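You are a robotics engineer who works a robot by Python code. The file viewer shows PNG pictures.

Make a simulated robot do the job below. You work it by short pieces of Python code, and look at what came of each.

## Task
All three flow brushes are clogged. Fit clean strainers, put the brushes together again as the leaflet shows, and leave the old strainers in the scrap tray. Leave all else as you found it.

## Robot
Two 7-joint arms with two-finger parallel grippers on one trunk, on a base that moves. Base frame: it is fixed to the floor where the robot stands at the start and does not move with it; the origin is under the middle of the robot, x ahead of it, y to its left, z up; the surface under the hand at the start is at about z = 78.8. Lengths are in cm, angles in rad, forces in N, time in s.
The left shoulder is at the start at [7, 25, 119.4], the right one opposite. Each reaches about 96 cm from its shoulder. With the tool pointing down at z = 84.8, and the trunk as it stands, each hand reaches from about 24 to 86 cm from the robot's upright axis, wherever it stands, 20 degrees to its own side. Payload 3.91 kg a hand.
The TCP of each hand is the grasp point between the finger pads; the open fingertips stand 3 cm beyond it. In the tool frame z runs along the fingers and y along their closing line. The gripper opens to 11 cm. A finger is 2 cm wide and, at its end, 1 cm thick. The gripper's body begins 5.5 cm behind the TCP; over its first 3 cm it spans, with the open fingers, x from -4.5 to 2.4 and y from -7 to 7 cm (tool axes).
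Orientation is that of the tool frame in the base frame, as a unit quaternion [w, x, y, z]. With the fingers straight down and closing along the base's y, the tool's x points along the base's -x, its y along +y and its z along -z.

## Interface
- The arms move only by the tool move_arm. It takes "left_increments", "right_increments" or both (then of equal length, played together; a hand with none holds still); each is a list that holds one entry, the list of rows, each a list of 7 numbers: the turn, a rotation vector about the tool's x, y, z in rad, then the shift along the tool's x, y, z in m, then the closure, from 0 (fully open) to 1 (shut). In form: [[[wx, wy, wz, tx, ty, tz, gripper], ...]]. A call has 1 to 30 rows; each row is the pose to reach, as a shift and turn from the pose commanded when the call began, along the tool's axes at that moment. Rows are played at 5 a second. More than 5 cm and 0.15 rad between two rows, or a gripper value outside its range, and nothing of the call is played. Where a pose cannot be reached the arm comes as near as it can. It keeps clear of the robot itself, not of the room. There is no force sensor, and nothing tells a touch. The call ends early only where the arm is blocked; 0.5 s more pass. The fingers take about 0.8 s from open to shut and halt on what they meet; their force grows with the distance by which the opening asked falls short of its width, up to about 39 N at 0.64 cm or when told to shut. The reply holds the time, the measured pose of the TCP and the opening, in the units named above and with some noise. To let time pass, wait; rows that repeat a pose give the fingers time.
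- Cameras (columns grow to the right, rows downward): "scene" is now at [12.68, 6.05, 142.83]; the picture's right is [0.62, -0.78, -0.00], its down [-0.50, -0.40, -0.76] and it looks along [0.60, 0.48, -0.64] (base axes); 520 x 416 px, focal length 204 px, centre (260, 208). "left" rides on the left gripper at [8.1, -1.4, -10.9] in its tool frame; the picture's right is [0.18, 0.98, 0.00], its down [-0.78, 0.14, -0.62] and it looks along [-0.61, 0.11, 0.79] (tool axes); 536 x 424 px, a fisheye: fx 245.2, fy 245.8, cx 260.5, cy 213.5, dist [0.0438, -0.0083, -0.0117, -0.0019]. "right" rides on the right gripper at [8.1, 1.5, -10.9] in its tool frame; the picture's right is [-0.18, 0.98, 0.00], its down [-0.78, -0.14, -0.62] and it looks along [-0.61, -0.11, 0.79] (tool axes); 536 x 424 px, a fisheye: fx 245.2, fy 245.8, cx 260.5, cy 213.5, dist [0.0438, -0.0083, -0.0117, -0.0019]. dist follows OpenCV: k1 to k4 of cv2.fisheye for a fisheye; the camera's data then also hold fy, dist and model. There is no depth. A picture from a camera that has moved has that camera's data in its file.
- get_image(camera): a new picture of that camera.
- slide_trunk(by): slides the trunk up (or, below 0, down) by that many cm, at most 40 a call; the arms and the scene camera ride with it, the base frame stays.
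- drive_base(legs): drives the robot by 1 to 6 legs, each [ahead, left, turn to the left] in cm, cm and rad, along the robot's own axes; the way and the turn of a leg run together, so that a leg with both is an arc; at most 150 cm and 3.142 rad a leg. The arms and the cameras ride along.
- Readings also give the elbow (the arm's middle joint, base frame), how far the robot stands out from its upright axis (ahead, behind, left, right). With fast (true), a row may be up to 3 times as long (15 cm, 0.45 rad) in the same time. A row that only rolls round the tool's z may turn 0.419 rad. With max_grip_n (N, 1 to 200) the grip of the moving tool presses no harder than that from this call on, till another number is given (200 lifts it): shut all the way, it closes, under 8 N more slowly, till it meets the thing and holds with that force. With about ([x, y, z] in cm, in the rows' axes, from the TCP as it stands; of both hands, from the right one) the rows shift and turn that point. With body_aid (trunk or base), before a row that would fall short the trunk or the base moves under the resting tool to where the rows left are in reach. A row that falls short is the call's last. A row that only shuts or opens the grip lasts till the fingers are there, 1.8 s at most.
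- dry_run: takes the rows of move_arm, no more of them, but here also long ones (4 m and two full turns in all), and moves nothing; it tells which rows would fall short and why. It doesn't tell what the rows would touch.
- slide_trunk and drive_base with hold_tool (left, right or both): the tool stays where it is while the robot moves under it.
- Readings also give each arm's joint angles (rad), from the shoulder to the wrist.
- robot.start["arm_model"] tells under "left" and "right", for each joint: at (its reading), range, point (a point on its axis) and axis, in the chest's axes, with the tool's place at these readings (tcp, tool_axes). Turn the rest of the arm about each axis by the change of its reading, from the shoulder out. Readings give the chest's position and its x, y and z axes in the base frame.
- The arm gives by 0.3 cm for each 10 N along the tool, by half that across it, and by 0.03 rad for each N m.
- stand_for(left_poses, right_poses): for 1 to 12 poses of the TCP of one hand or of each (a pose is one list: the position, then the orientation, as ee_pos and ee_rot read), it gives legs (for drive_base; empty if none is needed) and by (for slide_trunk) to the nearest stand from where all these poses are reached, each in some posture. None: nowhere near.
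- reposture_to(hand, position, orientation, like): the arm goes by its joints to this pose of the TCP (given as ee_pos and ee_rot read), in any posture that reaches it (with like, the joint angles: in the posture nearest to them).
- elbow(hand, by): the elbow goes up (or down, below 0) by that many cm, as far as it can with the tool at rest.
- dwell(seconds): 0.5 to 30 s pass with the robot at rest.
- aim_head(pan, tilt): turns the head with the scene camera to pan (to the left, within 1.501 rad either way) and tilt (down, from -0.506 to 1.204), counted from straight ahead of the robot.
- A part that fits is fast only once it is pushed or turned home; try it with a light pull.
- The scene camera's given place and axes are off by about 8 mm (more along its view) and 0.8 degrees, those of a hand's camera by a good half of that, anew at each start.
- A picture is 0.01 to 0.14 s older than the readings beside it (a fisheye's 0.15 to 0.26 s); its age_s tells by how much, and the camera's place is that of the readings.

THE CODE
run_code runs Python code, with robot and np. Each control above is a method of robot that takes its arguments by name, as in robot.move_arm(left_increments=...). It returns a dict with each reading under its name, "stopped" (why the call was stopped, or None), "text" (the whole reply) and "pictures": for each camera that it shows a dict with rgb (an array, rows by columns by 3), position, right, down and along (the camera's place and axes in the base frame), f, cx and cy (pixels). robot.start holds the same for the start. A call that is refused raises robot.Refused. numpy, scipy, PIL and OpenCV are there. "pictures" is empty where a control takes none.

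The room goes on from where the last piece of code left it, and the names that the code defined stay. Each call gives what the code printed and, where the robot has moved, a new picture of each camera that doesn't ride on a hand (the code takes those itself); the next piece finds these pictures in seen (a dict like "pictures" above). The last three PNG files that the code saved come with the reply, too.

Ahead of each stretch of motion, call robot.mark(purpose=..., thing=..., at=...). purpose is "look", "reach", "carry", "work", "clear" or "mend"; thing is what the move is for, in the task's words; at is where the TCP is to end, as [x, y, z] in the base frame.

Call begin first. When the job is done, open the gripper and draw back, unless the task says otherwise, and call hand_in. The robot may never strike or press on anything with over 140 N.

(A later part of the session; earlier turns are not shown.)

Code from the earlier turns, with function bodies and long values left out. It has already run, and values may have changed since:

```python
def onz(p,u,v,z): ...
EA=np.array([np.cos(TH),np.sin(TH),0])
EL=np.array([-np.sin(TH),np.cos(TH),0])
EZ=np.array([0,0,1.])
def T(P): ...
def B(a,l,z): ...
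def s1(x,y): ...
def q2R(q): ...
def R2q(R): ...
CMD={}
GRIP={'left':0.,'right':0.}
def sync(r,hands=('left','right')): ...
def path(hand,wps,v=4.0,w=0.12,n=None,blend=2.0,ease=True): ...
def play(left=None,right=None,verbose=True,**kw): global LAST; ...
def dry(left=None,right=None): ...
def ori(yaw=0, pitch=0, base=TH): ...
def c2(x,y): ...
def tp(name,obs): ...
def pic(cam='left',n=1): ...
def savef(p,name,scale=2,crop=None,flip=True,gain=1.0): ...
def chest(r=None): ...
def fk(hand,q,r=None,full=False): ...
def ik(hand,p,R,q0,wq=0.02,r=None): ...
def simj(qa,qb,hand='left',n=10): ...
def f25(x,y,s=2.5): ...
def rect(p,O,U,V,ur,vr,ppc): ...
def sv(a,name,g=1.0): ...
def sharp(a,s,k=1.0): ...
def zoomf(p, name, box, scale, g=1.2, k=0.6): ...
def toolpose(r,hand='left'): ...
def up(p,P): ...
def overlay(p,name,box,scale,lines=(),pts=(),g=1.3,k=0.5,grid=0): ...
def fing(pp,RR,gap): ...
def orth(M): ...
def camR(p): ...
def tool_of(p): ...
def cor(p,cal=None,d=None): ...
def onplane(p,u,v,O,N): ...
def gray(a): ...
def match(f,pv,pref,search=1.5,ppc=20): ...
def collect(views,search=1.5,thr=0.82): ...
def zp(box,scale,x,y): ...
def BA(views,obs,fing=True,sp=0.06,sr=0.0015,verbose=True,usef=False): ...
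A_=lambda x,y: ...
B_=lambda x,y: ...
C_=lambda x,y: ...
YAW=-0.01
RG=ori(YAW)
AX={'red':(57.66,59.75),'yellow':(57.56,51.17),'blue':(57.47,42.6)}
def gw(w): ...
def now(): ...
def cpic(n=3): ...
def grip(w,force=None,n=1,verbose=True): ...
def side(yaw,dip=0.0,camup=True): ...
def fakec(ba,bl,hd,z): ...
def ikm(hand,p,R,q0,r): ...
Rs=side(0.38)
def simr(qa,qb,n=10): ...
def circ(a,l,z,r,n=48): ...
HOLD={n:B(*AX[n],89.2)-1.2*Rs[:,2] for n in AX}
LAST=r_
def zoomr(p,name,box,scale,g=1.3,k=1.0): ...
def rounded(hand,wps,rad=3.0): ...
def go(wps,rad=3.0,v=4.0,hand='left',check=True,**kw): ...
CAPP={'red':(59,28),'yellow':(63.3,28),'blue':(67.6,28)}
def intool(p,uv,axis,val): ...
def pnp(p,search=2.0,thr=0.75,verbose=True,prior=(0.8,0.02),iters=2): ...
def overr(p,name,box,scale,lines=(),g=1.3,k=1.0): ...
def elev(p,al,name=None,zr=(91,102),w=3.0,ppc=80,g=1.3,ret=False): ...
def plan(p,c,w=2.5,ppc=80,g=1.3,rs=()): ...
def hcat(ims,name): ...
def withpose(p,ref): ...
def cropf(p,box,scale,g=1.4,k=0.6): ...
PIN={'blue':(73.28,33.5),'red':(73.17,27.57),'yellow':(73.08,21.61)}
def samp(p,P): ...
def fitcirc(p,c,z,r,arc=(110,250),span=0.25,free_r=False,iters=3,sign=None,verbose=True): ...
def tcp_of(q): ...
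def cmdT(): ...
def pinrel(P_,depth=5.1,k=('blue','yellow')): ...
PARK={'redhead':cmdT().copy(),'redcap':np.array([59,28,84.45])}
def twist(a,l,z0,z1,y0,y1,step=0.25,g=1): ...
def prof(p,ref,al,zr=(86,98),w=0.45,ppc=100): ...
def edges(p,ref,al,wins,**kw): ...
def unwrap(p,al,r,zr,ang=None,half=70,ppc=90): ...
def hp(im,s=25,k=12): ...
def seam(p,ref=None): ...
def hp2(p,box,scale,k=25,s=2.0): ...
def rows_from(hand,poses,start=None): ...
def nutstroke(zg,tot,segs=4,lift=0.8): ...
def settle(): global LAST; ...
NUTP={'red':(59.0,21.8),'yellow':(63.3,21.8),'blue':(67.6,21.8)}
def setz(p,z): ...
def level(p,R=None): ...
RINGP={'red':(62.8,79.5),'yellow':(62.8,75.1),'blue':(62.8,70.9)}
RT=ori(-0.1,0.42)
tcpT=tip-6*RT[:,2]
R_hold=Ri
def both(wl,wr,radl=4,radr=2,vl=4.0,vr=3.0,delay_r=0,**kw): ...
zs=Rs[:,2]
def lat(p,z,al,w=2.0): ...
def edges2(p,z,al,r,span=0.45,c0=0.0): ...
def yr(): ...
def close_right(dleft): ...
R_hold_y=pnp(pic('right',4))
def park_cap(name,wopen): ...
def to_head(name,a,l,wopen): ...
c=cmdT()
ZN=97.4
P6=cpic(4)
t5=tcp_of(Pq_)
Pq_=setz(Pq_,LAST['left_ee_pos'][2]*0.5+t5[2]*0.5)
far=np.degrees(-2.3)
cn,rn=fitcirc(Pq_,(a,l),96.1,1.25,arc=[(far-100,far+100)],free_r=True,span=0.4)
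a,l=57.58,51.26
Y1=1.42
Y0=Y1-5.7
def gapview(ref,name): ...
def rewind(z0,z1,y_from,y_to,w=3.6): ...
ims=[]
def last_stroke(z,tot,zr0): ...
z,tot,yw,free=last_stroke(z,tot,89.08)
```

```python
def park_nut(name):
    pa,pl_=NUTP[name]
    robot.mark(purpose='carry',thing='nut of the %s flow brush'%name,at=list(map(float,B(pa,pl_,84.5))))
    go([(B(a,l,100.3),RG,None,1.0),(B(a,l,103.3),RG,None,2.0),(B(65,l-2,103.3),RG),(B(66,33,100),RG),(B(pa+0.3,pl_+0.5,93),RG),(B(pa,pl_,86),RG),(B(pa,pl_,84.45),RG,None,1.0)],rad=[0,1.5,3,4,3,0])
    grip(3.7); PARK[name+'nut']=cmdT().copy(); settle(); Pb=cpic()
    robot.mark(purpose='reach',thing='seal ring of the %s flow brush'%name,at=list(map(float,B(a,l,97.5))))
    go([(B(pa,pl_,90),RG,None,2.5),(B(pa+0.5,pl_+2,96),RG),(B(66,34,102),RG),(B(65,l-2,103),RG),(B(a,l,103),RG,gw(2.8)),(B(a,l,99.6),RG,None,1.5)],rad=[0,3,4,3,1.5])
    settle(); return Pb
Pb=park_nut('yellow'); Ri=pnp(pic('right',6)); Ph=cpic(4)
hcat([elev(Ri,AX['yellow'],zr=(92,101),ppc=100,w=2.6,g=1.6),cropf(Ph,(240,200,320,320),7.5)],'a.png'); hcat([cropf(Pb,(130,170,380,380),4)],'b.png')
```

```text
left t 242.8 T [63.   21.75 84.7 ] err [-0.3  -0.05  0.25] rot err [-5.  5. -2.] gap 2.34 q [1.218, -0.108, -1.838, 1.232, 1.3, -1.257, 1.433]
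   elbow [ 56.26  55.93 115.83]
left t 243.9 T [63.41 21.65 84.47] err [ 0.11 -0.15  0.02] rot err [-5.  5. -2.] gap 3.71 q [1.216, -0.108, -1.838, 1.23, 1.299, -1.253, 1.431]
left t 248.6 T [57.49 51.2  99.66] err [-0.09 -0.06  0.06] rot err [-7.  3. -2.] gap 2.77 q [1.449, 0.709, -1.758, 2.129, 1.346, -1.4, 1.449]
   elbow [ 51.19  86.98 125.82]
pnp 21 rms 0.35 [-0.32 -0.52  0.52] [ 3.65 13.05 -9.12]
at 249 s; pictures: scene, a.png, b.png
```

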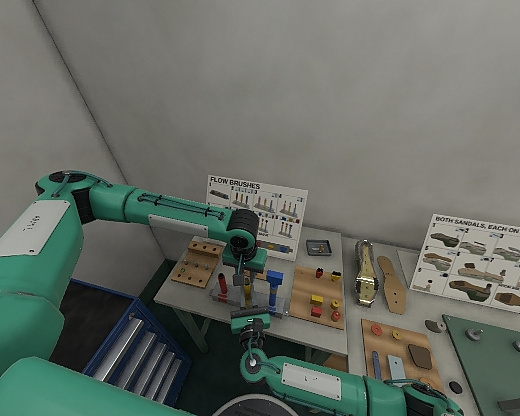

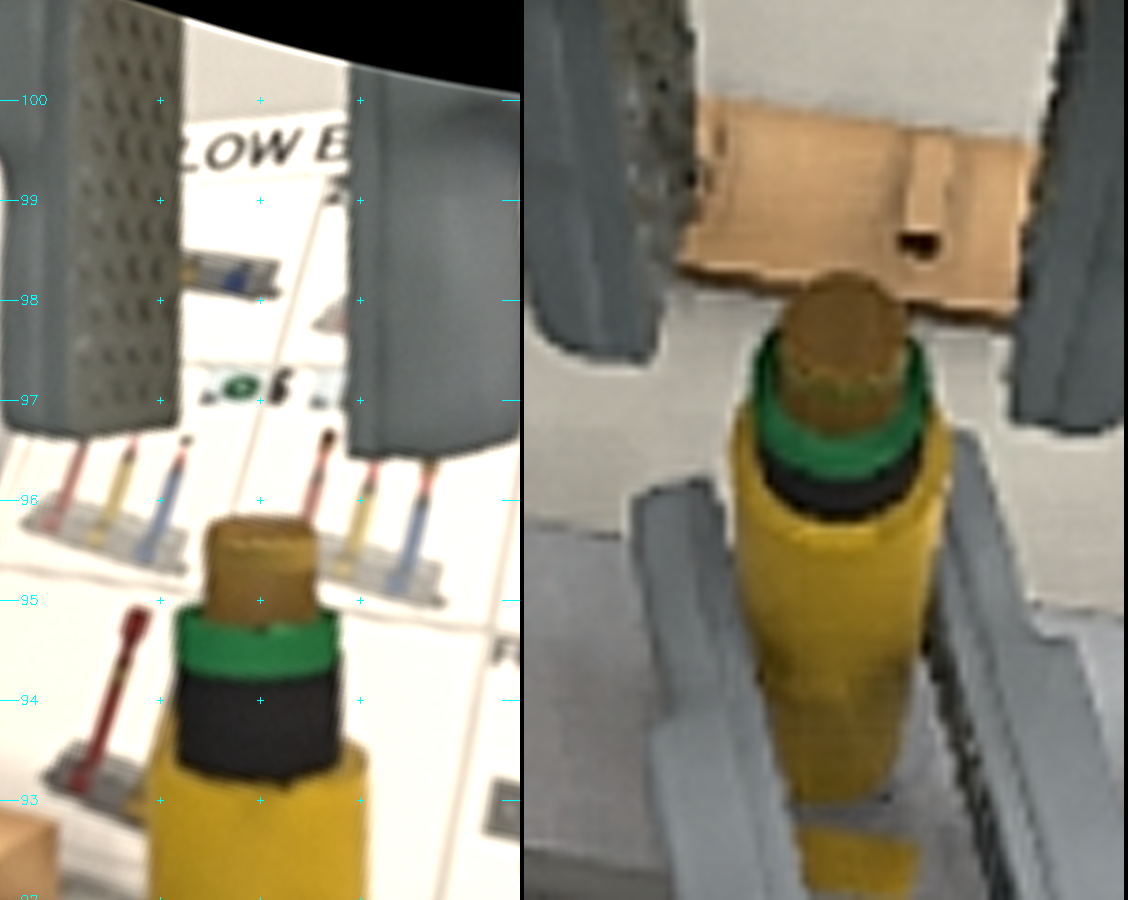

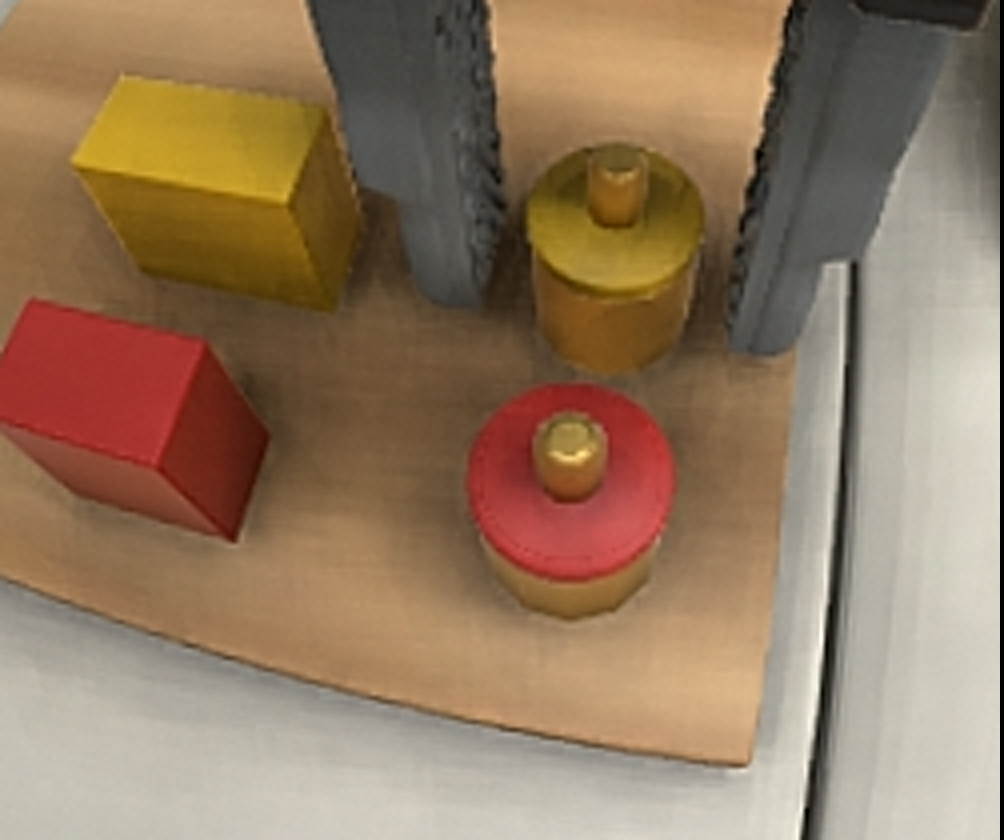

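```python
def ring_down(Ph,tipz,name):
    Pq_=setz(level(Ph),tipz+3.0); t5=tcp_of(Pq_)
    cs_,r_s=fitcirc(Pq_,t5,95.7,0.56,arc=[(-50,50)],span=0.4); cr,_=fitcirc(Pq_,cs_,94.42,0.82,arc=[(120,240)],sign=(0,-1,0))
    print('strainer - tcp',cs_-t5[:2],'ring - tcp',cr-t5[:2])
    c=cmdT(); c[:2]+=(cr-t5[:2])*0.8; c[2]-=tipz-94.52
    go([(B(*c),RG,gw(2.5))],v=1.0)
    settle(); Ri=pnp(pic('right',4)); Ph=cpic(3)
    hcat([elev(Ri,AX[name],zr=(92,98),ppc=130,w=2.6,g=1.6),cropf(Ph,(240,200,320,300),8)],'a.png')
ring_down(Ph,96.62,'yellow')
```

```text
circle [58.54 51.18] z 95.70 r 0.560 rms 0.032
circle [58.59 51.34] z 94.42 r 0.820 rms 0.021
strainer - tcp [ 0.96 -0.08] ring - tcp [1.01 0.08]
left t 250.3 T [58.37 51.26 97.47] err [-0.03 -0.07 -0.03] rot err [-5.  5. -2.] gap 2.55 q [1.415, 0.702, -1.772, 2.087, 1.312, -1.374, 1.424]
   elbow [ 51.23  86.93 124.63]
pnp 15 rms 0.41 [-0.31 -0.49  0.56] [ 2.43 13.47 -9.41]
at 251 s; pictures: scene, a.png
```

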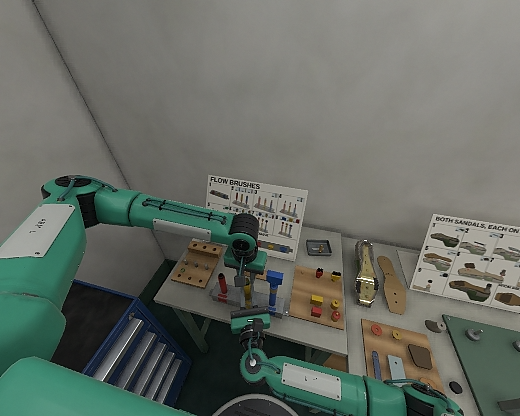

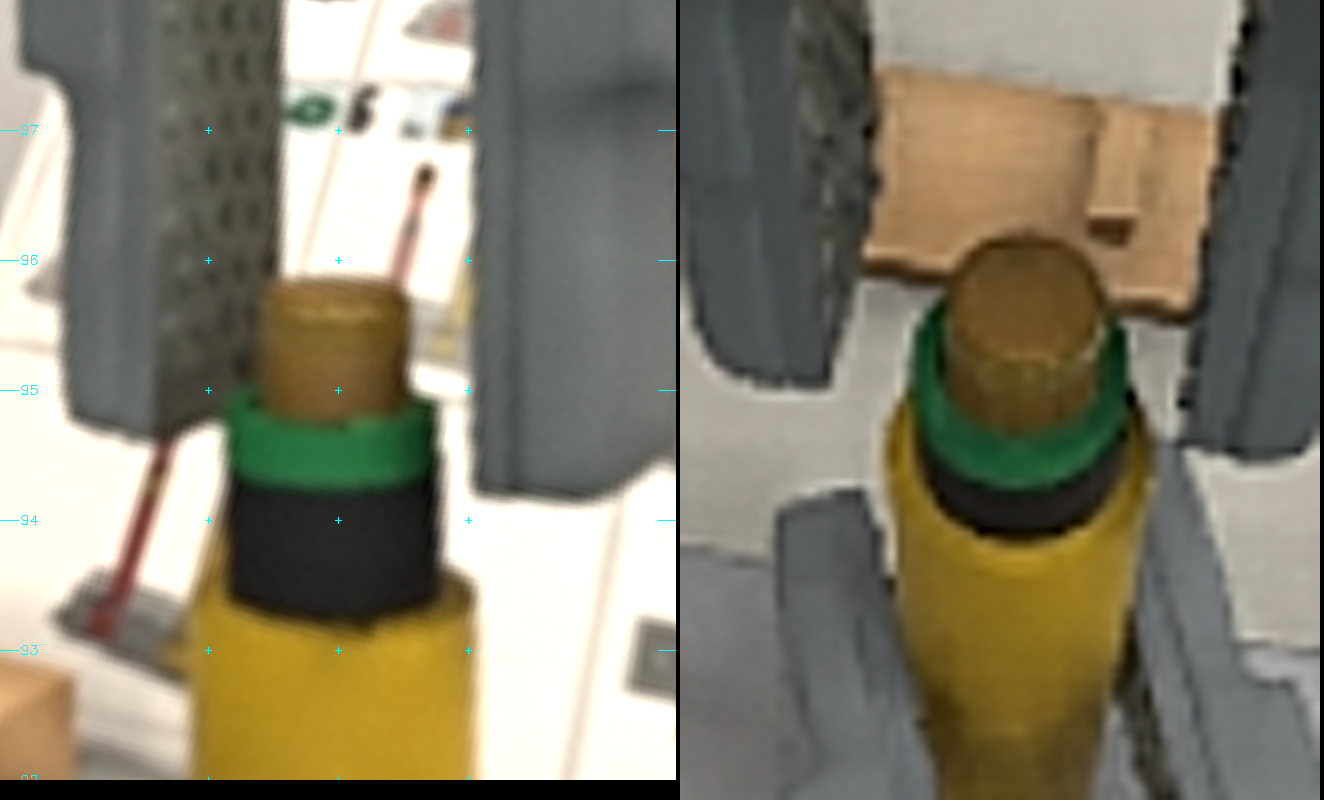

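```python
def greenfit(p,zbot,c0,show=None):
    """ring centre from its green lower front edge; start from the green blob"""
    w=2.0; ppc=40; im=rect(p,B(c0[0]+w,c0[1]+w,zbot),-EL,-EA,(0,2*w),(0,2*w),ppc)
    m=(im[...,1]>1.35*im[...,0])&(im[...,1]>1.15*im[...,2])&(im[...,1]>25); ys,xs=np.nonzero(m)
    c=np.array([c0[0]+w-np.percentile(ys,99.5)/ppc+0.82,c0[1]+w-np.median(xs[ys>np.percentile(ys,80)])/ppc])
    return fitcirc(p,c,zbot,0.82,arc=[(115,245)],sign=(0.5,-1,0.5),span=0.2)[0]
Ph=cpic(3); Pq_=setz(level(Ph),97.52); t5=tcp_of(Pq_); cr=greenfit(Pq_,94.44,t5); print('ring - tcp',cr-t5[:2])
robot.mark(purpose='mend',thing='seal ring of the yellow flow brush (centre the fingers)',at=list(map(float,B(*cr,97.5))))
c=cmdT(); d_=cr-t5[:2]; assert -1.0<d_[0]<-0.5 and abs(d_[1])<0.3
c[:2]+=d_; go([(B(*c),RG,gw(2.3))],v=0.5)
settle(); Ri=pnp(pic('right',4)); Ph=cpic(3)
hcat([elev(Ri,AX['yellow'],zr=(92,98),ppc=130,w=2.6,g=1.6),cropf(Ph,(240,200,320,300),8)],'a.png')
```

```text
circle [57.7  51.25] z 94.44 r 0.820 rms 0.005
ring - tcp [-0.69 -0.08]
left t 251.7 T [57.58 51.24 97.45] err [-0.12 -0.01 -0.05] rot err [-0.  2. -2.] gap 2.26 q [1.41, 0.705, -1.773, 2.105, 1.304, -1.374, 1.44]
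   elbow [ 51.03  86.37 124.42]
pnp 17 rms 0.39 [-0.33 -0.5   0.53] [ 3.27 12.91 -9.62]
at 252 s; pictures: scene, a.png
```

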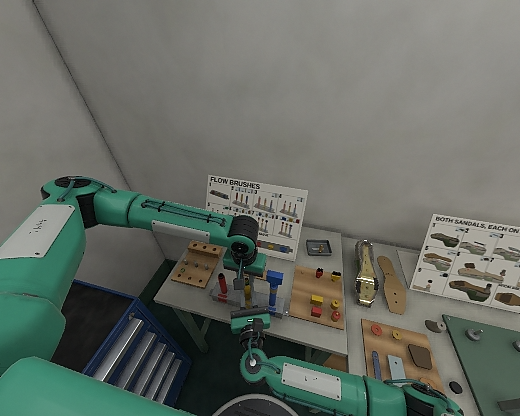

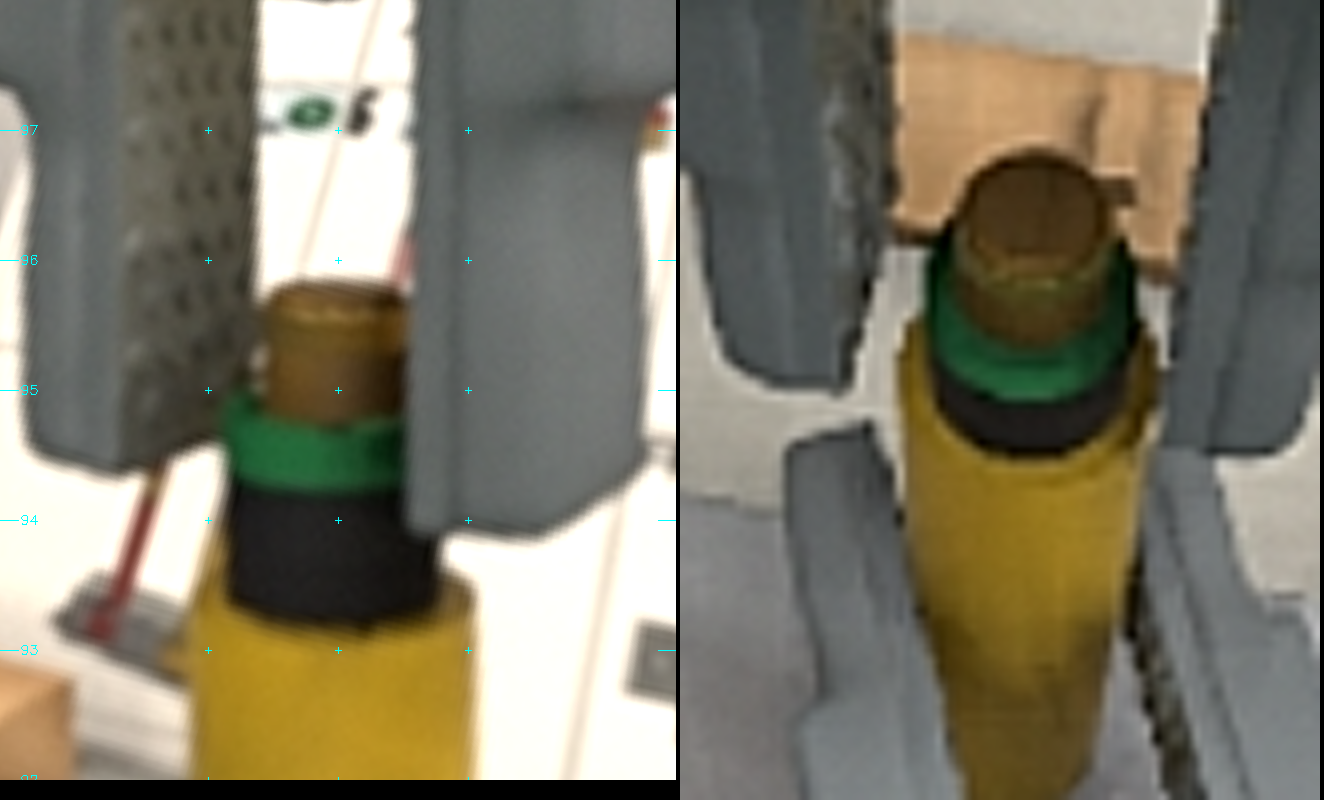

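```python
def ring_off(name,dz=0.1):
    c=cmdT(); c[2]+=dz
    play(left=[(B(*c),RG,gw(2.0))]+[(B(*c),RG,1)]*4,max_grip_n=12); assert 1.45<LAST['left_finger_gap']<1.7
    pa,pl_=RINGP[name]
    robot.mark(purpose='carry',thing='seal ring of the %s flow brush'%name,at=list(map(float,B(pa,pl_,84.5))))
    go([(B(c[0],c[1],c[2]+2.0),RG)],v=0.6)
    Ri=pic('right',3); Ph=cpic(3); assert LAST['left_finger_gap']>1.45
    return c,Ri,Ph
def ring_park(name,c):
    pa,pl_=RINGP[name]
    go([(B(c[0],c[1],100.8),RG),(B(60.5,68,100),RG),(B(pa,pl_,93),RG),(B(pa,pl_,86),RG,None,3.0),(B(pa,pl_,84.3),RG,None,0.7)],rad=[0.5,4,3,0])
    grip(2.6); PARK[name+'ring']=cmdT().copy(); settle(); Pb=cpic()
    robot.mark(purpose='reach',thing='old strainer of the %s flow brush'%name,at=list(map(float,B(c[0],c[1],97.7))))
    go([(B(pa,pl_,88),RG,None,2.0),(B(pa-0.5,pl_-0.5,96),RG),(B(59.5,66,101),RG),(B(c[0],c[1]+0.2,101.3),RG,gw(2.3)),(B(c[0],c[1]+0.2,97.7),RG,None,1.5)],rad=[0,3,3,1])
    settle(); return Pb
c,Ri,Ph=ring_off('yellow'); q=dict(R_hold_y); q['rgb']=Ri['rgb']
hcat([elev(q,AX['yellow'],zr=(92,99),ppc=110,w=2.4,g=1.6),cropf(Ph,(240,200,320,300),7)],'a.png')
```

```text
left t 253.6 T [57.68 51.25 97.7 ] err [-0.02  0.    0.1 ] rot err [ 0.  0. -2.] gap 1.58 q [1.41, 0.705, -1.772, 2.108, 1.306, -1.375, 1.44]
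left t 254.9 T [57.88 51.23 99.7 ] err [ 0.17 -0.02  0.1 ] rot err [ 0.  0. -2.] gap 1.58 q [1.442, 0.712, -1.758, 2.122, 1.342, -1.393, 1.44]
   elbow [ 50.88  87.08 125.83]
at 255 s; pictures: scene, a.png
```

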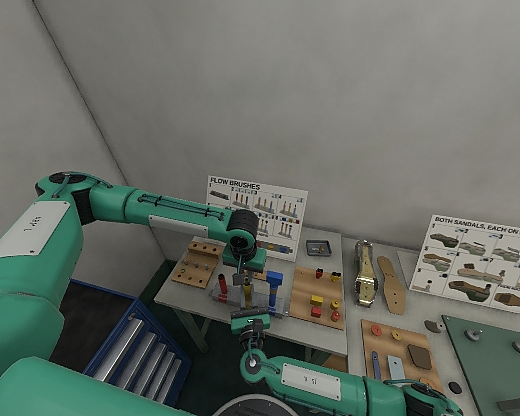

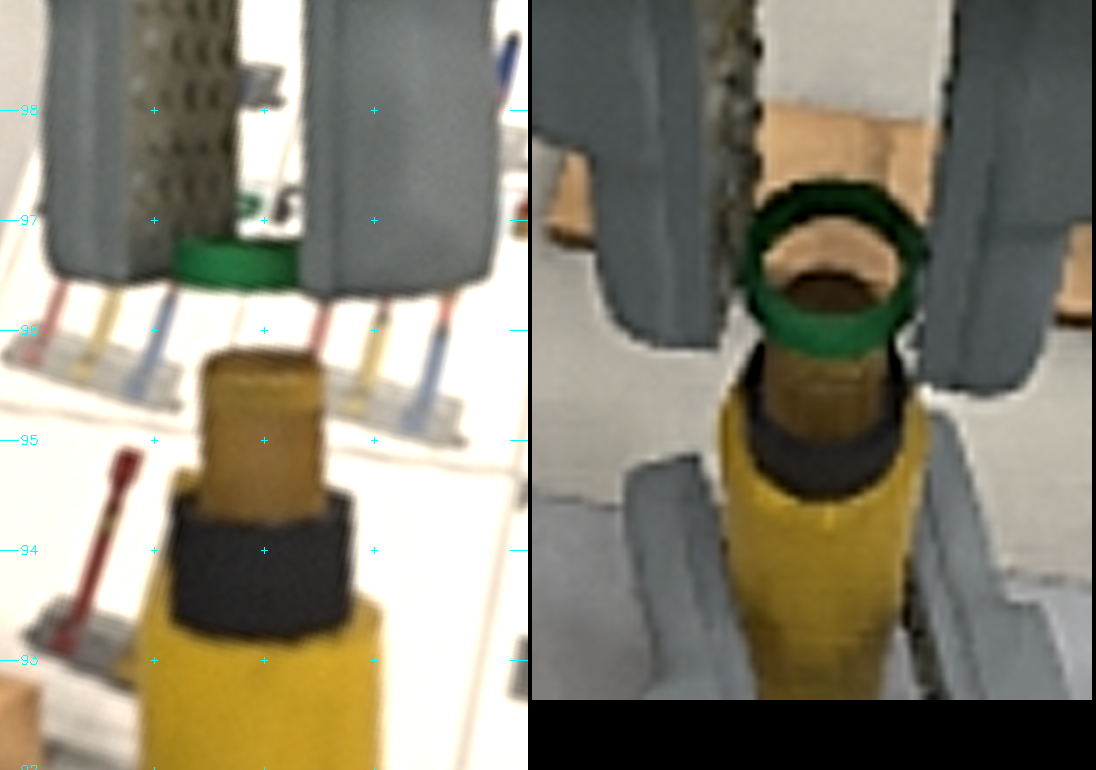

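```python
Pb=ring_park('yellow',c); Ri=pic('right',3); q=dict(R_hold_y); q['rgb']=Ri['rgb']; Ph=cpic()
hcat([elev(q,AX['yellow'],zr=(92,99),ppc=100,w=2.4,g=1.6),cropf(Ph,(240,200,320,300),7)],'a.png'); hcat([cropf(Pb,(170,170,370,320),5)],'b.png')
```

```text
left t 257.8 T [62.66 75.07 84.49] err [-0.14 -0.03  0.19] rot err [ 0.  0. -2.] gap 1.58 q [1.258, 1.072, -1.881, 1.773, 1.269, -1.038, 0.81]
   elbow [ 39.69  96.71 123.  ]
left t 258.4 T [62.7  75.03 84.49] err [-0.1  -0.07  0.19] rot err [ 0.  0. -2.] gap 2.57 q [1.258, 1.07, -1.881, 1.773, 1.269, -1.038, 0.81]
left t 262.7 T [57.65 51.29 97.77] err [-0.05 -0.16  0.07] rot err [-5.  3. -4.] gap 2.48 q [1.412, 0.705, -1.772, 2.108, 1.309, -1.381, 1.443]
   elbow [ 51.23  86.38 124.53]
at 263 s; pictures: scene, a.png, b.png
```

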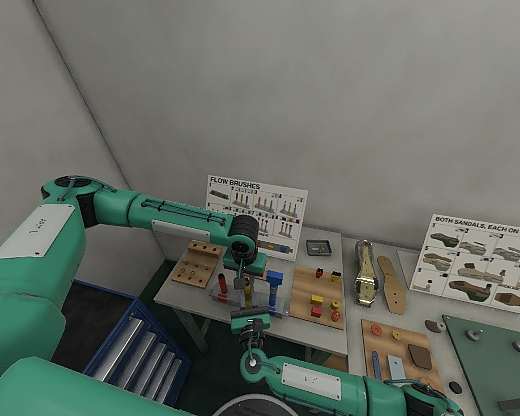

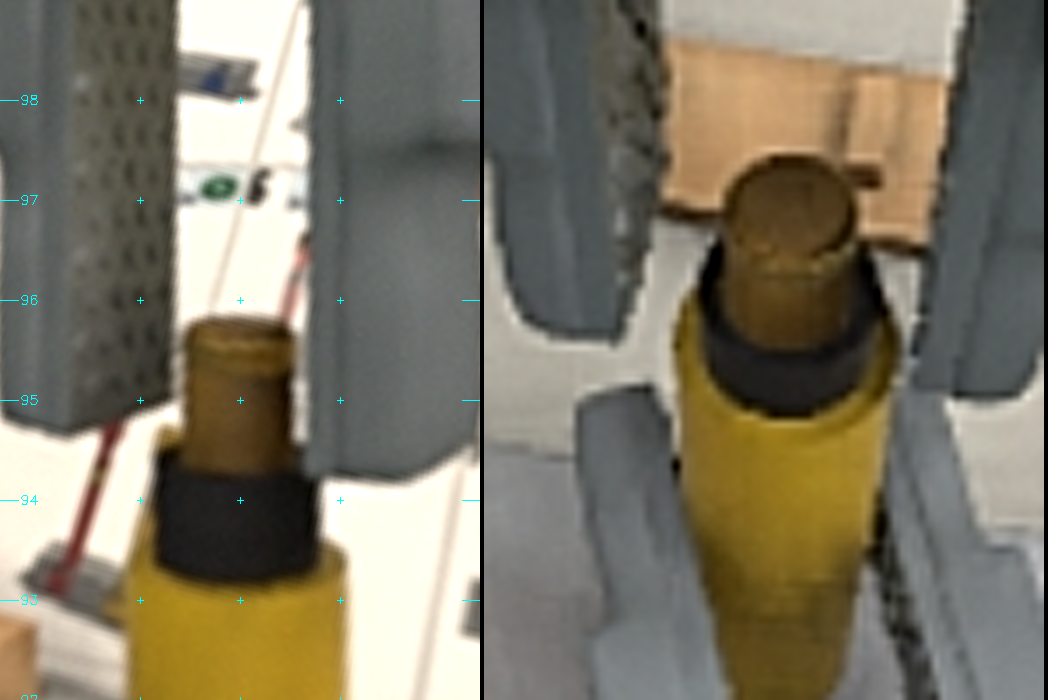

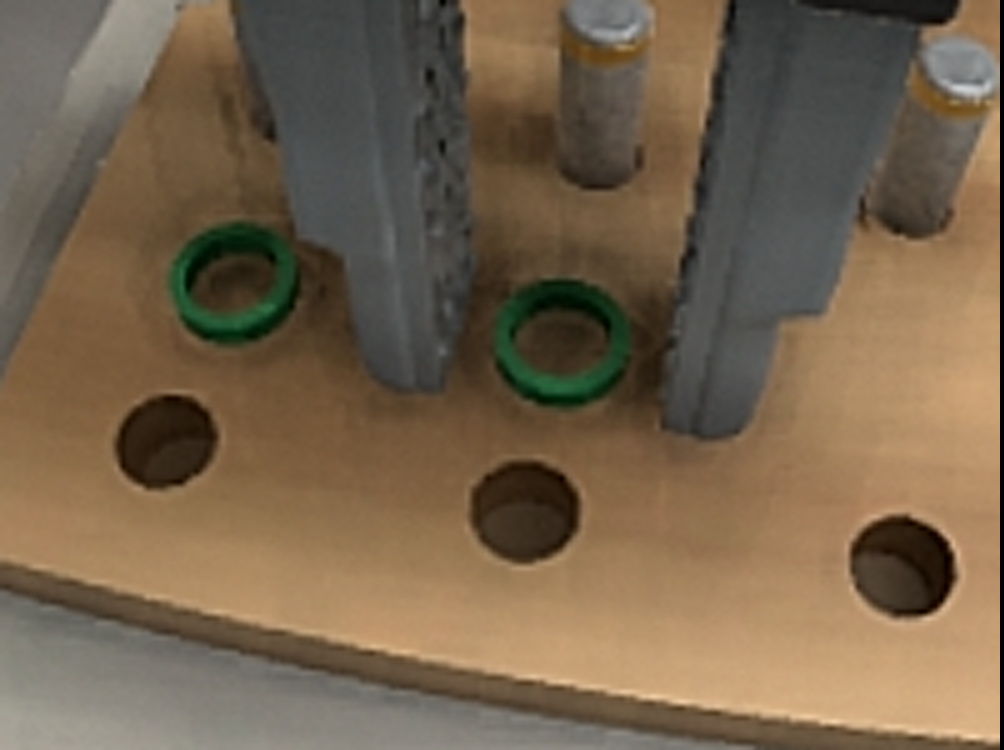

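```python
def strainer_to_tray(name,ltray,dl=0.0):
    global tcpT
    c=cmdT(); c[1]+=dl
    play(left=[(B(*c),RG,gw(1.8))]+[(B(*c),RG,1)]*4,max_grip_n=15); assert 0.9<LAST['left_finger_gap']<1.15
    tip=B(89.0,ltray,80.9); tcpT=tip-6.0*RT[:,2]
    robot.mark(purpose='carry',thing='old strainer of the %s flow brush'%name,at=list(map(float,tcpT)))
    go([(B(c[0],c[1],99.0),RG,None,0.6),(B(c[0],c[1],102.0),RG,None,1.2)],rad=0)
    Ri=pic('right',2); Ph=cpic(2); assert 0.9<LAST['left_finger_gap']<1.15
    go([(B(c[0],c[1],103),RG),(B(64,c[1]-1.5,103.5),RG),(B(73,30,102),ori(-0.06,0.25)),(tcpT+B(-2.3,0,8),RT),(tcpT+B(-0.3,0,2),RT,None,3.0),(tcpT,RT,None,1.5)],rad=[0.5,3,4,4,0])
    grip(2.2); settle(); return Ri,Ph,cpic()
Ri,Ph,P9=strainer_to_tray('yellow',24.9,-0.05); q=dict(R_hold_y); q['rgb']=Ri['rgb']
hcat([elev(q,AX['yellow'],zr=(92,101),ppc=80,w=2.4,g=1.6),cropf(P9,(150,200,330,340),5)],'a.png')
```

```text
left t 264.8 T [57.7  51.27 97.81] err [-0.   -0.12  0.11] rot err [-1.  6. -2.] gap 1.03 q [1.412, 0.707, -1.768, 2.107, 1.311, -1.379, 1.438]
left t 266.4 T [ 57.7   51.25 102.16] err [ 0.   -0.15  0.16] rot err [ 1.  4. -4.] gap 1.04 q [1.487, 0.719, -1.73, 2.143, 1.401, -1.428, 1.442]
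   elbow [ 51.13  86.95 126.99]
left t 270.8 T [86.67 25.27 86.36] err [ 0.1   0.13 -0.02] rot err [-3. -0. -3.] gap 1.04 q [1.241, -0.202, -1.799, 0.658, 1.11, -0.96, 1.004]
   elbow [ 55.94  51.94 116.96]
left t 271.3 T [86.67 25.19 86.42] err [0.11 0.04 0.04] rot err [-5.  2. -5.] gap 2.22 q [1.241, -0.201, -1.799, 0.663, 1.11, -0.962, 1.005]
at 272 s; pictures: scene, a.png
```

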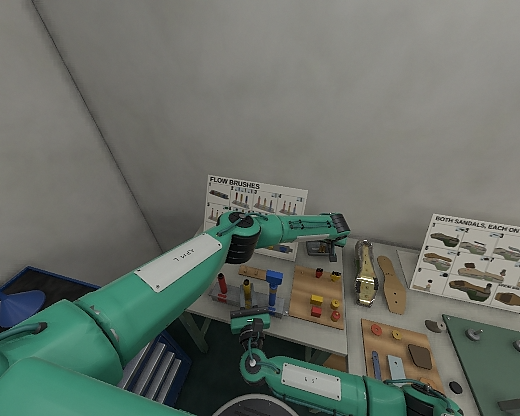

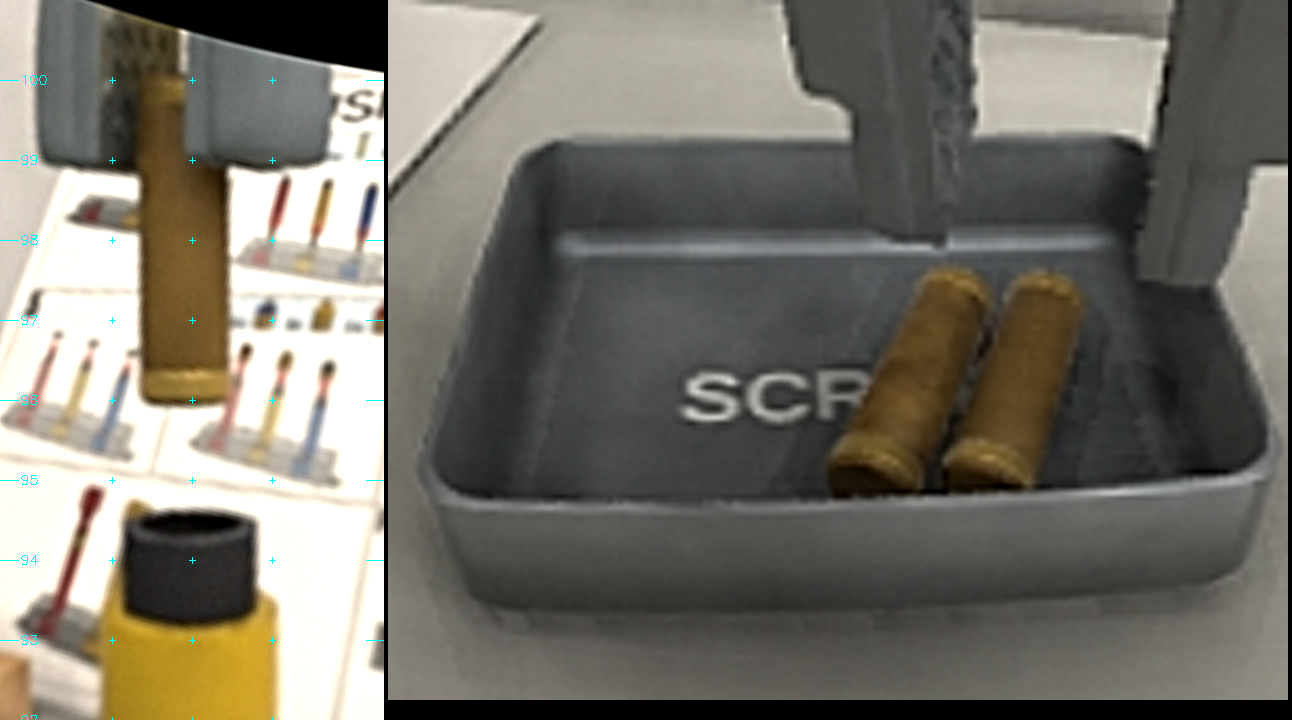

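```python
a,l=57.58,42.65
robot.mark(purpose='reach',thing='barrel and cap of the blue flow brush',at=list(map(float,B(a,l,102.7))))
GRIP['right']=gw(4); hb=HOLD['blue']+0.12*np.cross(EZ,zs)
both([(tcpT+B(-2,0,8),RT),(B(73,29,103),ori(-0.06,0.25)),(B(62,39,108),RG,gw(6.4)),(B(a,l,108),RG),(B(a,l,106),RG,None,2.0)],
     [(CMD['right'][0]-6.5*zs,Rs,gw(4)),(hb-6.5*zs,Rs),(hb,Rs,None,2.0)],radl=[4,4,2.5,1.5],radr=1.2)
settle(); Ri=pnp(pic('right',4)); Ph=cpic(4)
q=dict(R_hold); q['rgb']=Ri['rgb']; print('held red',edges2(R_hold,91.8,AX['red'],1.07),'blue now',edges2(q,91.8,AX['red'],1.07))
savef(Ri,'a.png',2,flip=False,gain=1.2); hcat([cropf(Ph,(200,190,380,400),4.5)],'b.png')
```

```text
left t 275.7 T [ 57.6   42.46 105.95] err [ 0.02 -0.19 -0.05] rot err [-2.  2. -2.] gap 6.43 q [1.517, 0.49, -1.648, 2.065, 1.48, -1.508, 1.58]
right t 275.7 T [56.35 42.18 89.23] err [ 0.04 -0.08  0.03] rot err [ 3.  1. -9.] gap 3.98 q [0.49, 0.398, -1.632, 1.826, -1.168, -1.168, -1.412]
   elbows [ 55.8   79.49 127.64] [36.8  -1.25 96.65]
pnp 17 rms 0.41 [-0.37 -0.61  0.36] [ 3.67 11.73 -6.87]
held red [-1.1   1.07] blue now [-1.12  1.08]
at 276 s; pictures: scene, a.png, b.png
```

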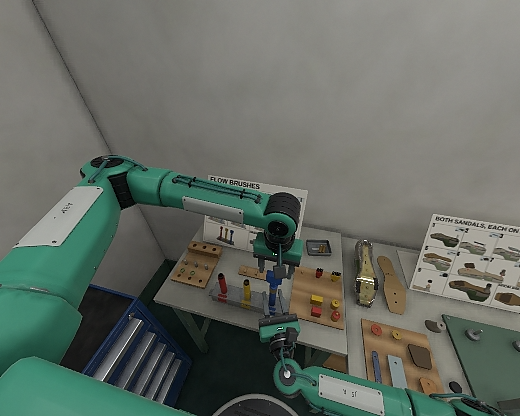

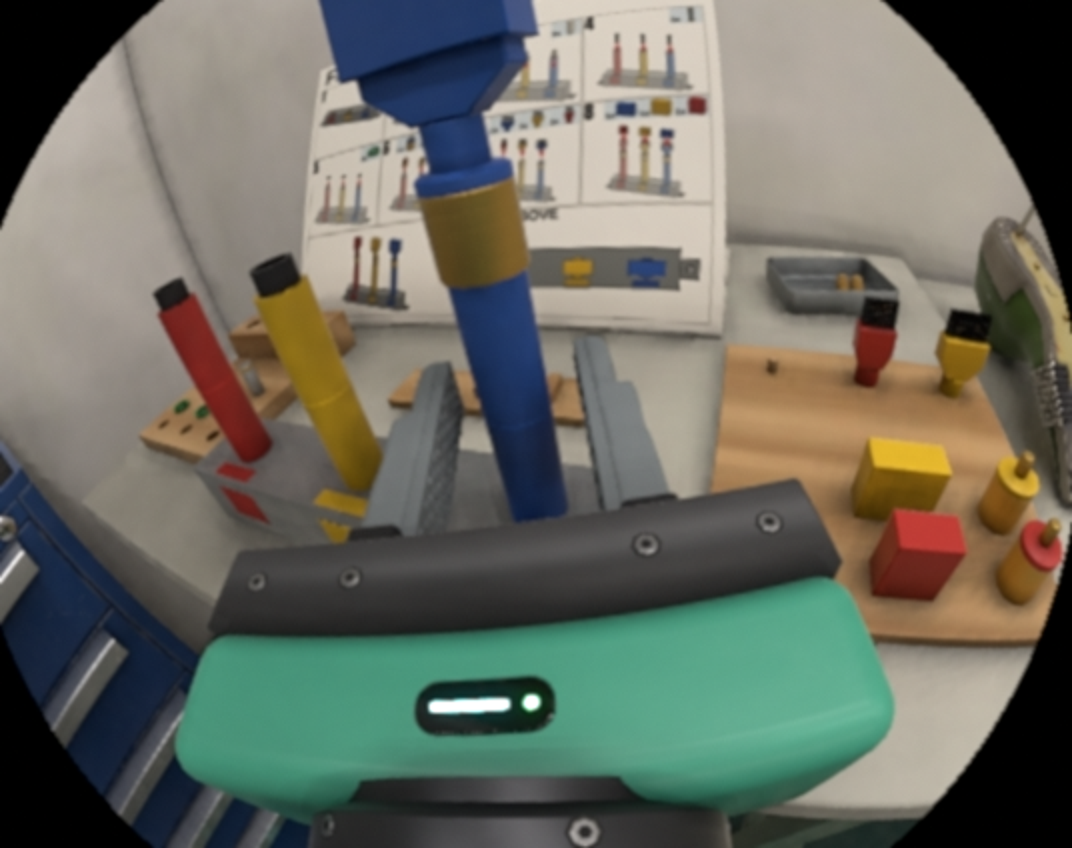

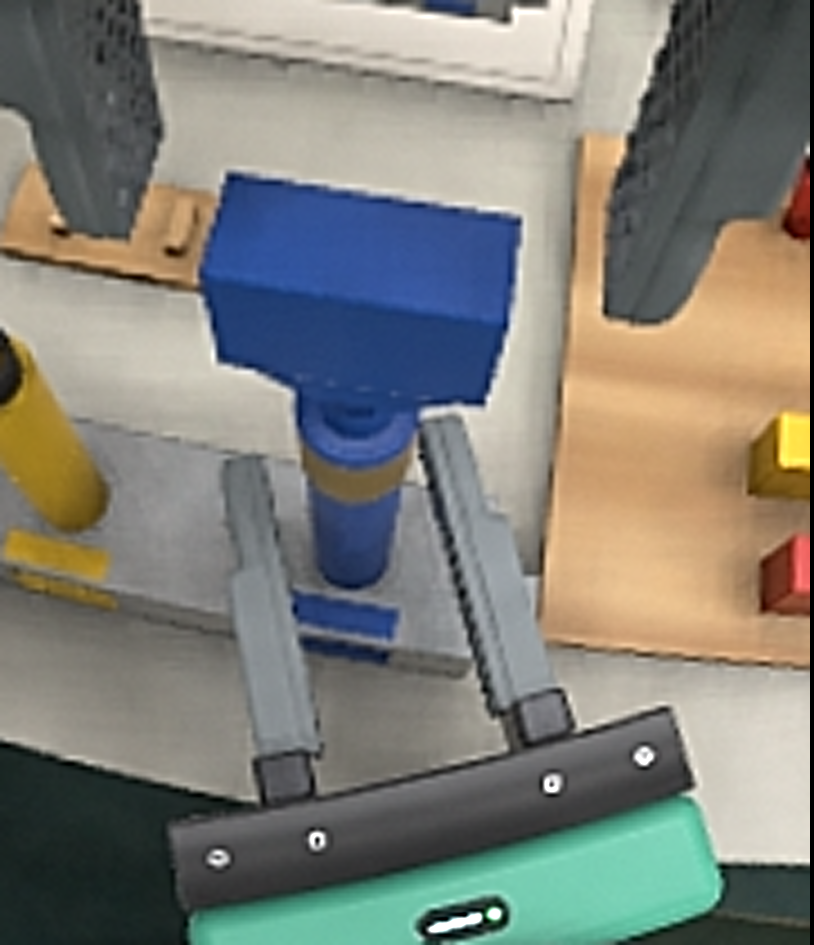

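```python
Pl=level(Ph); cs4=np.array([T(onz(Pl,*zp((200,190),4.5,*q),102.25)) for q in [(228,173),(522,217),(508,322),(199,278)]]); print(cs4.mean(0),cs4[0]-cs4[1],cs4[3]-cs4[2])
close_right(0.0)
a,l=cs4.mean(0)[:2]; assert abs(a-57.6)<0.3 and abs(l-42.65)<0.3
go([(B(a,l,102.7),RG,gw(6.0))],v=2.0); grip(0,25); R_hold_b=pnp(pic('right',4))
robot.mark(purpose='work',thing='cap of the blue flow brush (pull off)',at=list(map(float,B(a,l,104.4))))
play(left=path('left',[(B(a,l,104.4),RG)],v=0.45,ease=False)); print('right',T(LAST['right_ee_pos']),LAST['right_finger_gap'])
Ri=pic('right',3); q=dict(R_hold_b); q['rgb']=Ri['rgb']
hcat([elev(R_hold_b,AX['blue']),elev(q,AX['blue']),cropf(cpic(),(220,180,350,320),5)],'a.png')
```

```text
[ 57.54  42.77 102.25] [0.04 4.53 0.  ] [-0.04  4.48  0.  ]
right t 277.6 T [56.37 42.15 88.95] err [ 0.06 -0.11 -0.25] rot err [ 4. -2. -7.] gap 2.08 q [0.49, 0.4, -1.632, 1.826, -1.168, -1.168, -1.41]
left t 278.7 T [ 57.46  42.69 102.64] err [-0.09 -0.08 -0.06] rot err [-5.  3.  0.] gap 6.05 q [1.482, 0.489, -1.696, 2.054, 1.426, -1.463, 1.58]
   elbow [ 55.81  79.46 126.37]
left t 279.7 T [ 57.47  42.73 102.69] err [-0.07 -0.04 -0.01] rot err [-2.  2.  0.] gap 4.47 q [1.482, 0.49, -1.696, 2.056, 1.424, -1.463, 1.578]
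pnp 15 rms 0.38 [-0.19 -0.44  0.49] [ 3.14 12.78 -5.9 ]
left t 281.0 T [ 57.73  42.74 104.33] err [ 0.18 -0.03 -0.07] rot err [-2.  2.  0.] gap 4.46 q [1.504, 0.494, -1.672, 2.059, 1.457, -1.484, 1.574]
right [56.37 42.15 88.96] 2.08
at 281 s; pictures: scene, a.png
```

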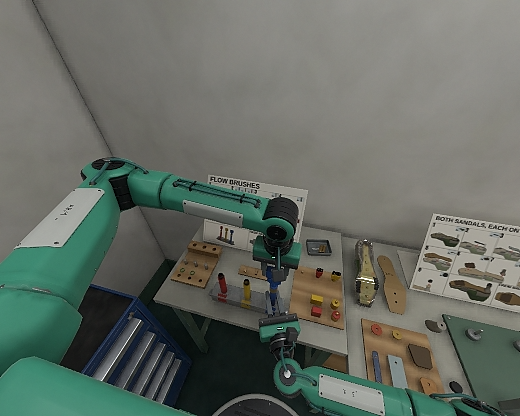

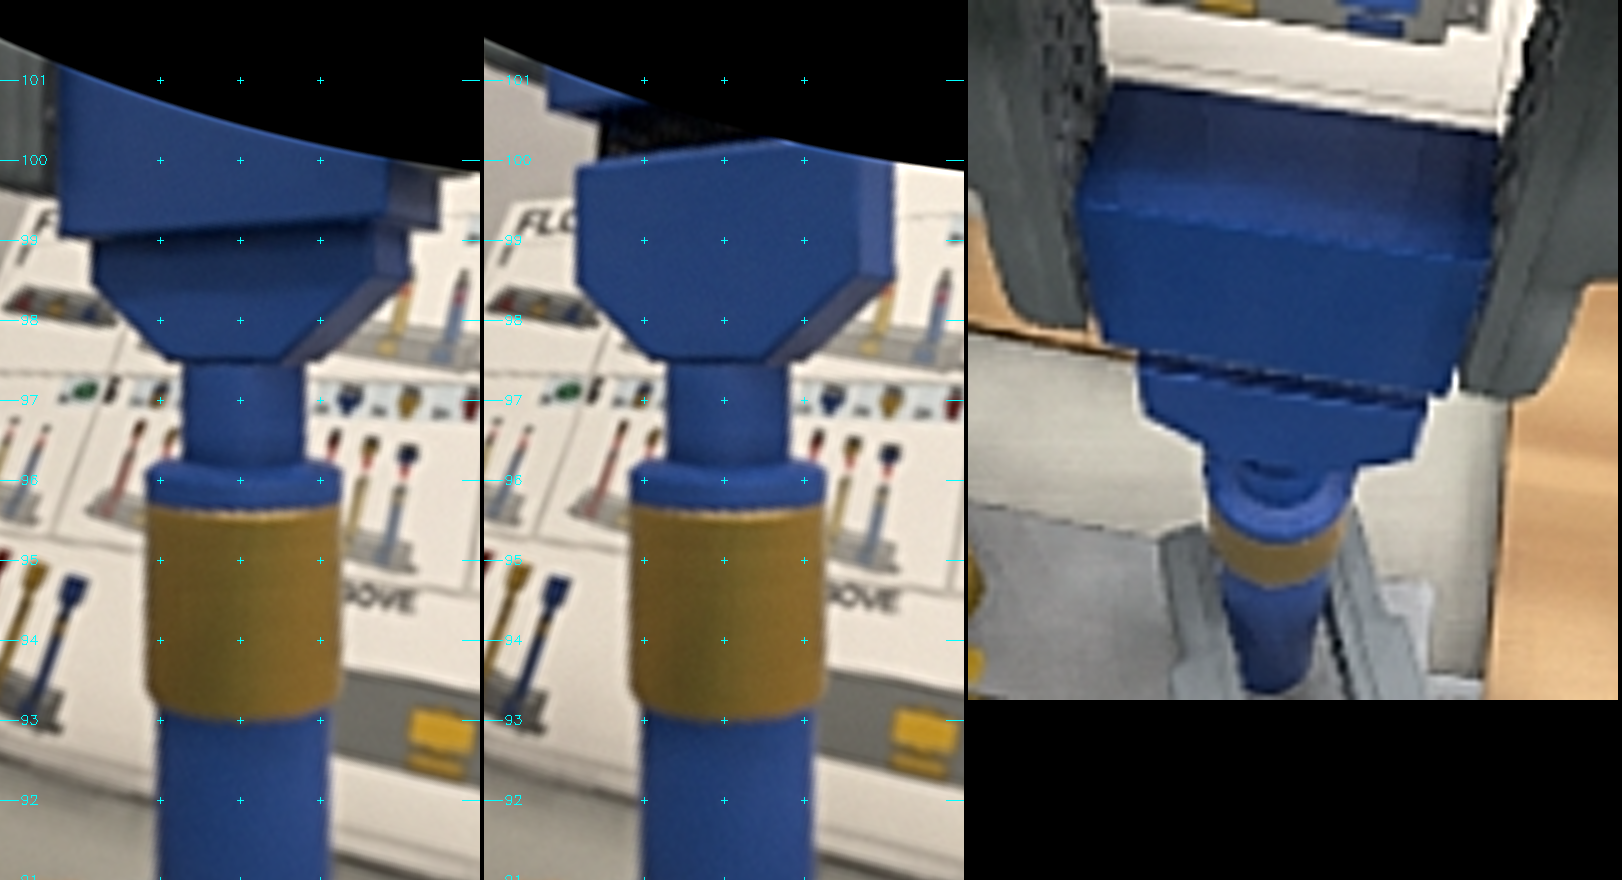

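```python
CAPP['blue']=(67.6,29.0)
Pb=park_cap('blue',6.0)
Pa=to_head('blue',a,l-0.1,5.6)
hcat([cropf(Pb,(180,160,400,330),3.5),cropf(Pa,(210,180,360,320),4.5)],'a.png')
```

```text
left t 284.7 T [67.67 28.97 84.57] err [ 0.07 -0.03  0.17] rot err [-4.  1.  0.] gap 4.46 q [1.232, 0.047, -1.808, 1.283, 1.302, -1.244, 1.321]
   elbow [ 56.95  62.43 116.17]
left t 285.7 T [67.64 28.97 84.58] err [ 0.04 -0.03  0.18] rot err [-5.  3.  0.] gap 6.0 q [1.232, 0.047, -1.808, 1.283, 1.304, -1.246, 1.321]
left t 289.8 T [ 57.58  42.75 101.33] err [0.04 0.09 0.03] rot err [ 0.  0. -2.] gap 5.68 q [1.461, 0.49, -1.714, 2.044, 1.391, -1.442, 1.571]
   elbow [ 55.77  79.64 125.9 ]
at 290 s; pictures: scene, a.png
```

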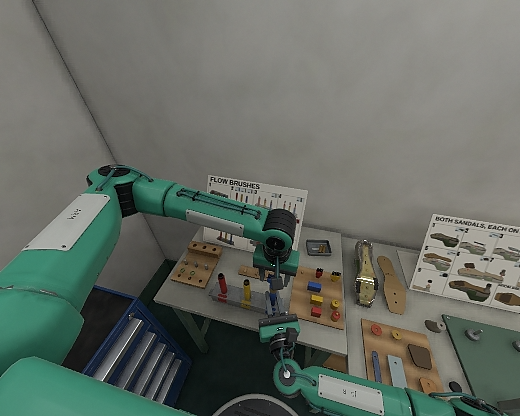

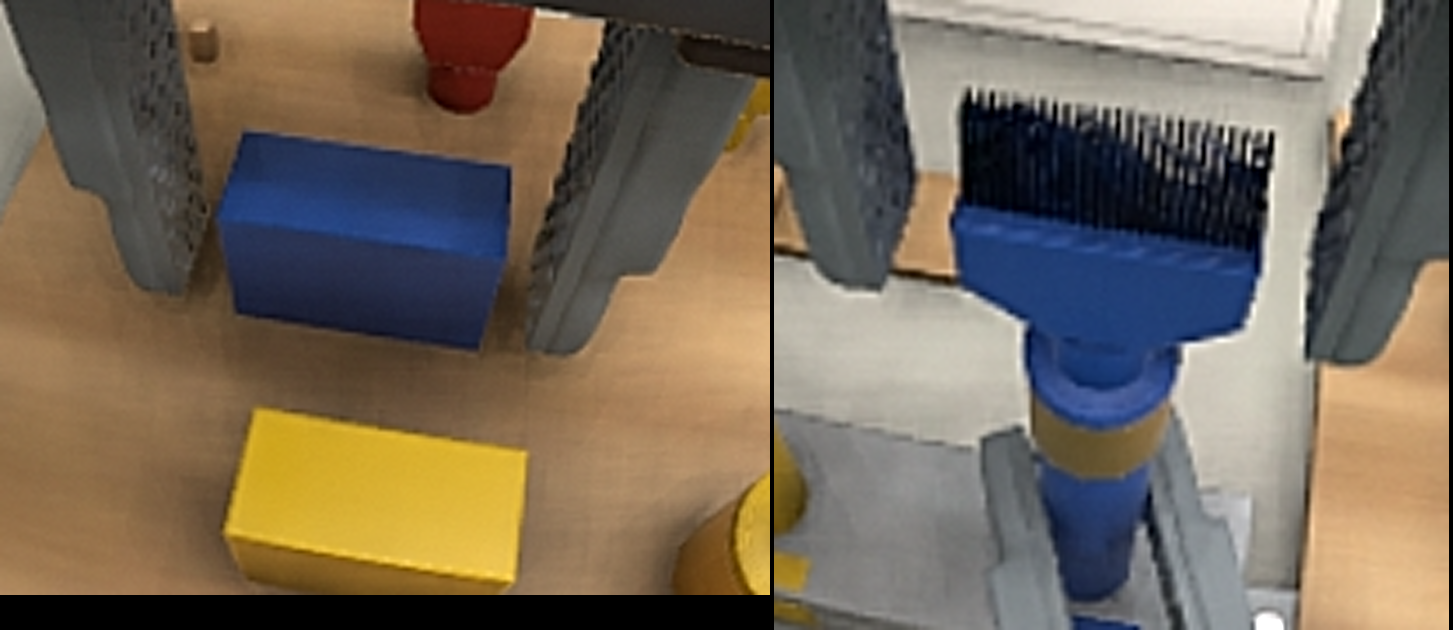

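```python
c=cmdT()+[0,-0.04,-0.05]
play(left=[(B(*c),RG,gw(4.8))]+[(B(*c),RG,1)]*4,max_grip_n=30)
robot.mark(purpose='work',thing='head of the blue flow brush (pull off)',at=list(map(float,B(c[0],c[1],c[2]+1.8))))
play(left=path('left',[(B(c[0],c[1],c[2]+1.8),RG)],v=0.45,ease=False)); print('right',T(LAST['right_ee_pos']))
Rj=pic('right',3); q2=dict(R_hold_b); q2['rgb']=Rj['rgb']
hcat([elev(q2,AX['blue'])],'a.png')
assert LAST['left_ee_pos'][2]>c[2]+1.5 and LAST['left_finger_gap']>3.5
pa,pl_=PIN['blue']
robot.mark(purpose='carry',thing='head of the blue flow brush',at=list(map(float,B(pa,pl_,85.95))))
go([(B(c[0],c[1],104.2),RG,None,2.5),(B(66,38,103),RG),(B(pa,pl_,95),RG),(B(pa,pl_,89.3),RG,None,3.0),(B(pa,pl_,88.2),RG,None,0.8)],rad=[1,4,3,0])
settle(); P5=cpic(4)
Pq_=level(P5); t5=tcp_of(Pq_); zb=80.65+(t5[2]-0.5*(LAST['left_ee_pos'][2]+tcp_of(P5)[2]))
cn,_=fitcirc(Pq_,t5,t5[2]-5.12,0.775,arc=[(100,150),(210,260)],sign=(1,1,-1))
cp=fitcirc(Pq_,PIN['blue'],zb,0.3,arc=(120,240),span=0.25,sign=(1,1,1))[0]
cr=fitcirc(Pq_,PIN['red'],zb,0.775,arc=(80,230),span=0.3,sign=(0,1,1))[0]
cy=fitcirc(Pq_,PIN['yellow'],zb,0.775,arc=(70,210),span=0.3,sign=(0,0,1))[0]
print('spacing',np.linalg.norm(cp-cr),np.linalg.norm(cp-cy),'pin-neck',cp-cn)
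hcat([plan(Pq_,(*cn,t5[2]-5.12),w=1.5,ppc=120,rs=[0.775])]+[plan(Pq_,(*c_,zb),w=1.2,ppc=120,rs=[r_]) for c_,r_ in ((cp,0.3),(cr,0.775),(cy,0.775))],'b.png')
```

```text
left t 292.0 T [ 57.61  42.62 101.27] err [ 0.07 -0.01  0.02] rot err [ 0.  0. -2.] gap 3.9 q [1.459, 0.487, -1.714, 2.04, 1.389, -1.443, 1.574]
left t 293.3 T [ 57.53  42.7  103.04] err [-0.01  0.07 -0.01] rot err [ 2.  2. -2.] gap 3.9 q [1.478, 0.489, -1.691, 2.054, 1.422, -1.463, 1.578]
right [56.38 42.17 88.95]
left t 295.9 T [73.13 33.41 88.15] err [-0.15 -0.09 -0.05] rot err [-1.  4. -2.] gap 3.9 q [1.283, 0.129, -1.745, 1.25, 1.358, -1.286, 1.176]
   elbow [ 57.86  65.51 118.26]
circle [73.14 33.51] z 83.08 r 0.775 rms 0.007
circle [73.46 33.57] z 80.62 r 0.300 rms 0.007
circle [73.44 27.52] z 80.62 r 0.775 rms 0.012
circle [73.35 21.54] z 80.62 r 0.775 rms 0.006
spacing 6.048628461270158 12.03143028399303 pin-neck [0.32 0.06]
at 296 s; pictures: scene, a.png, b.png
```

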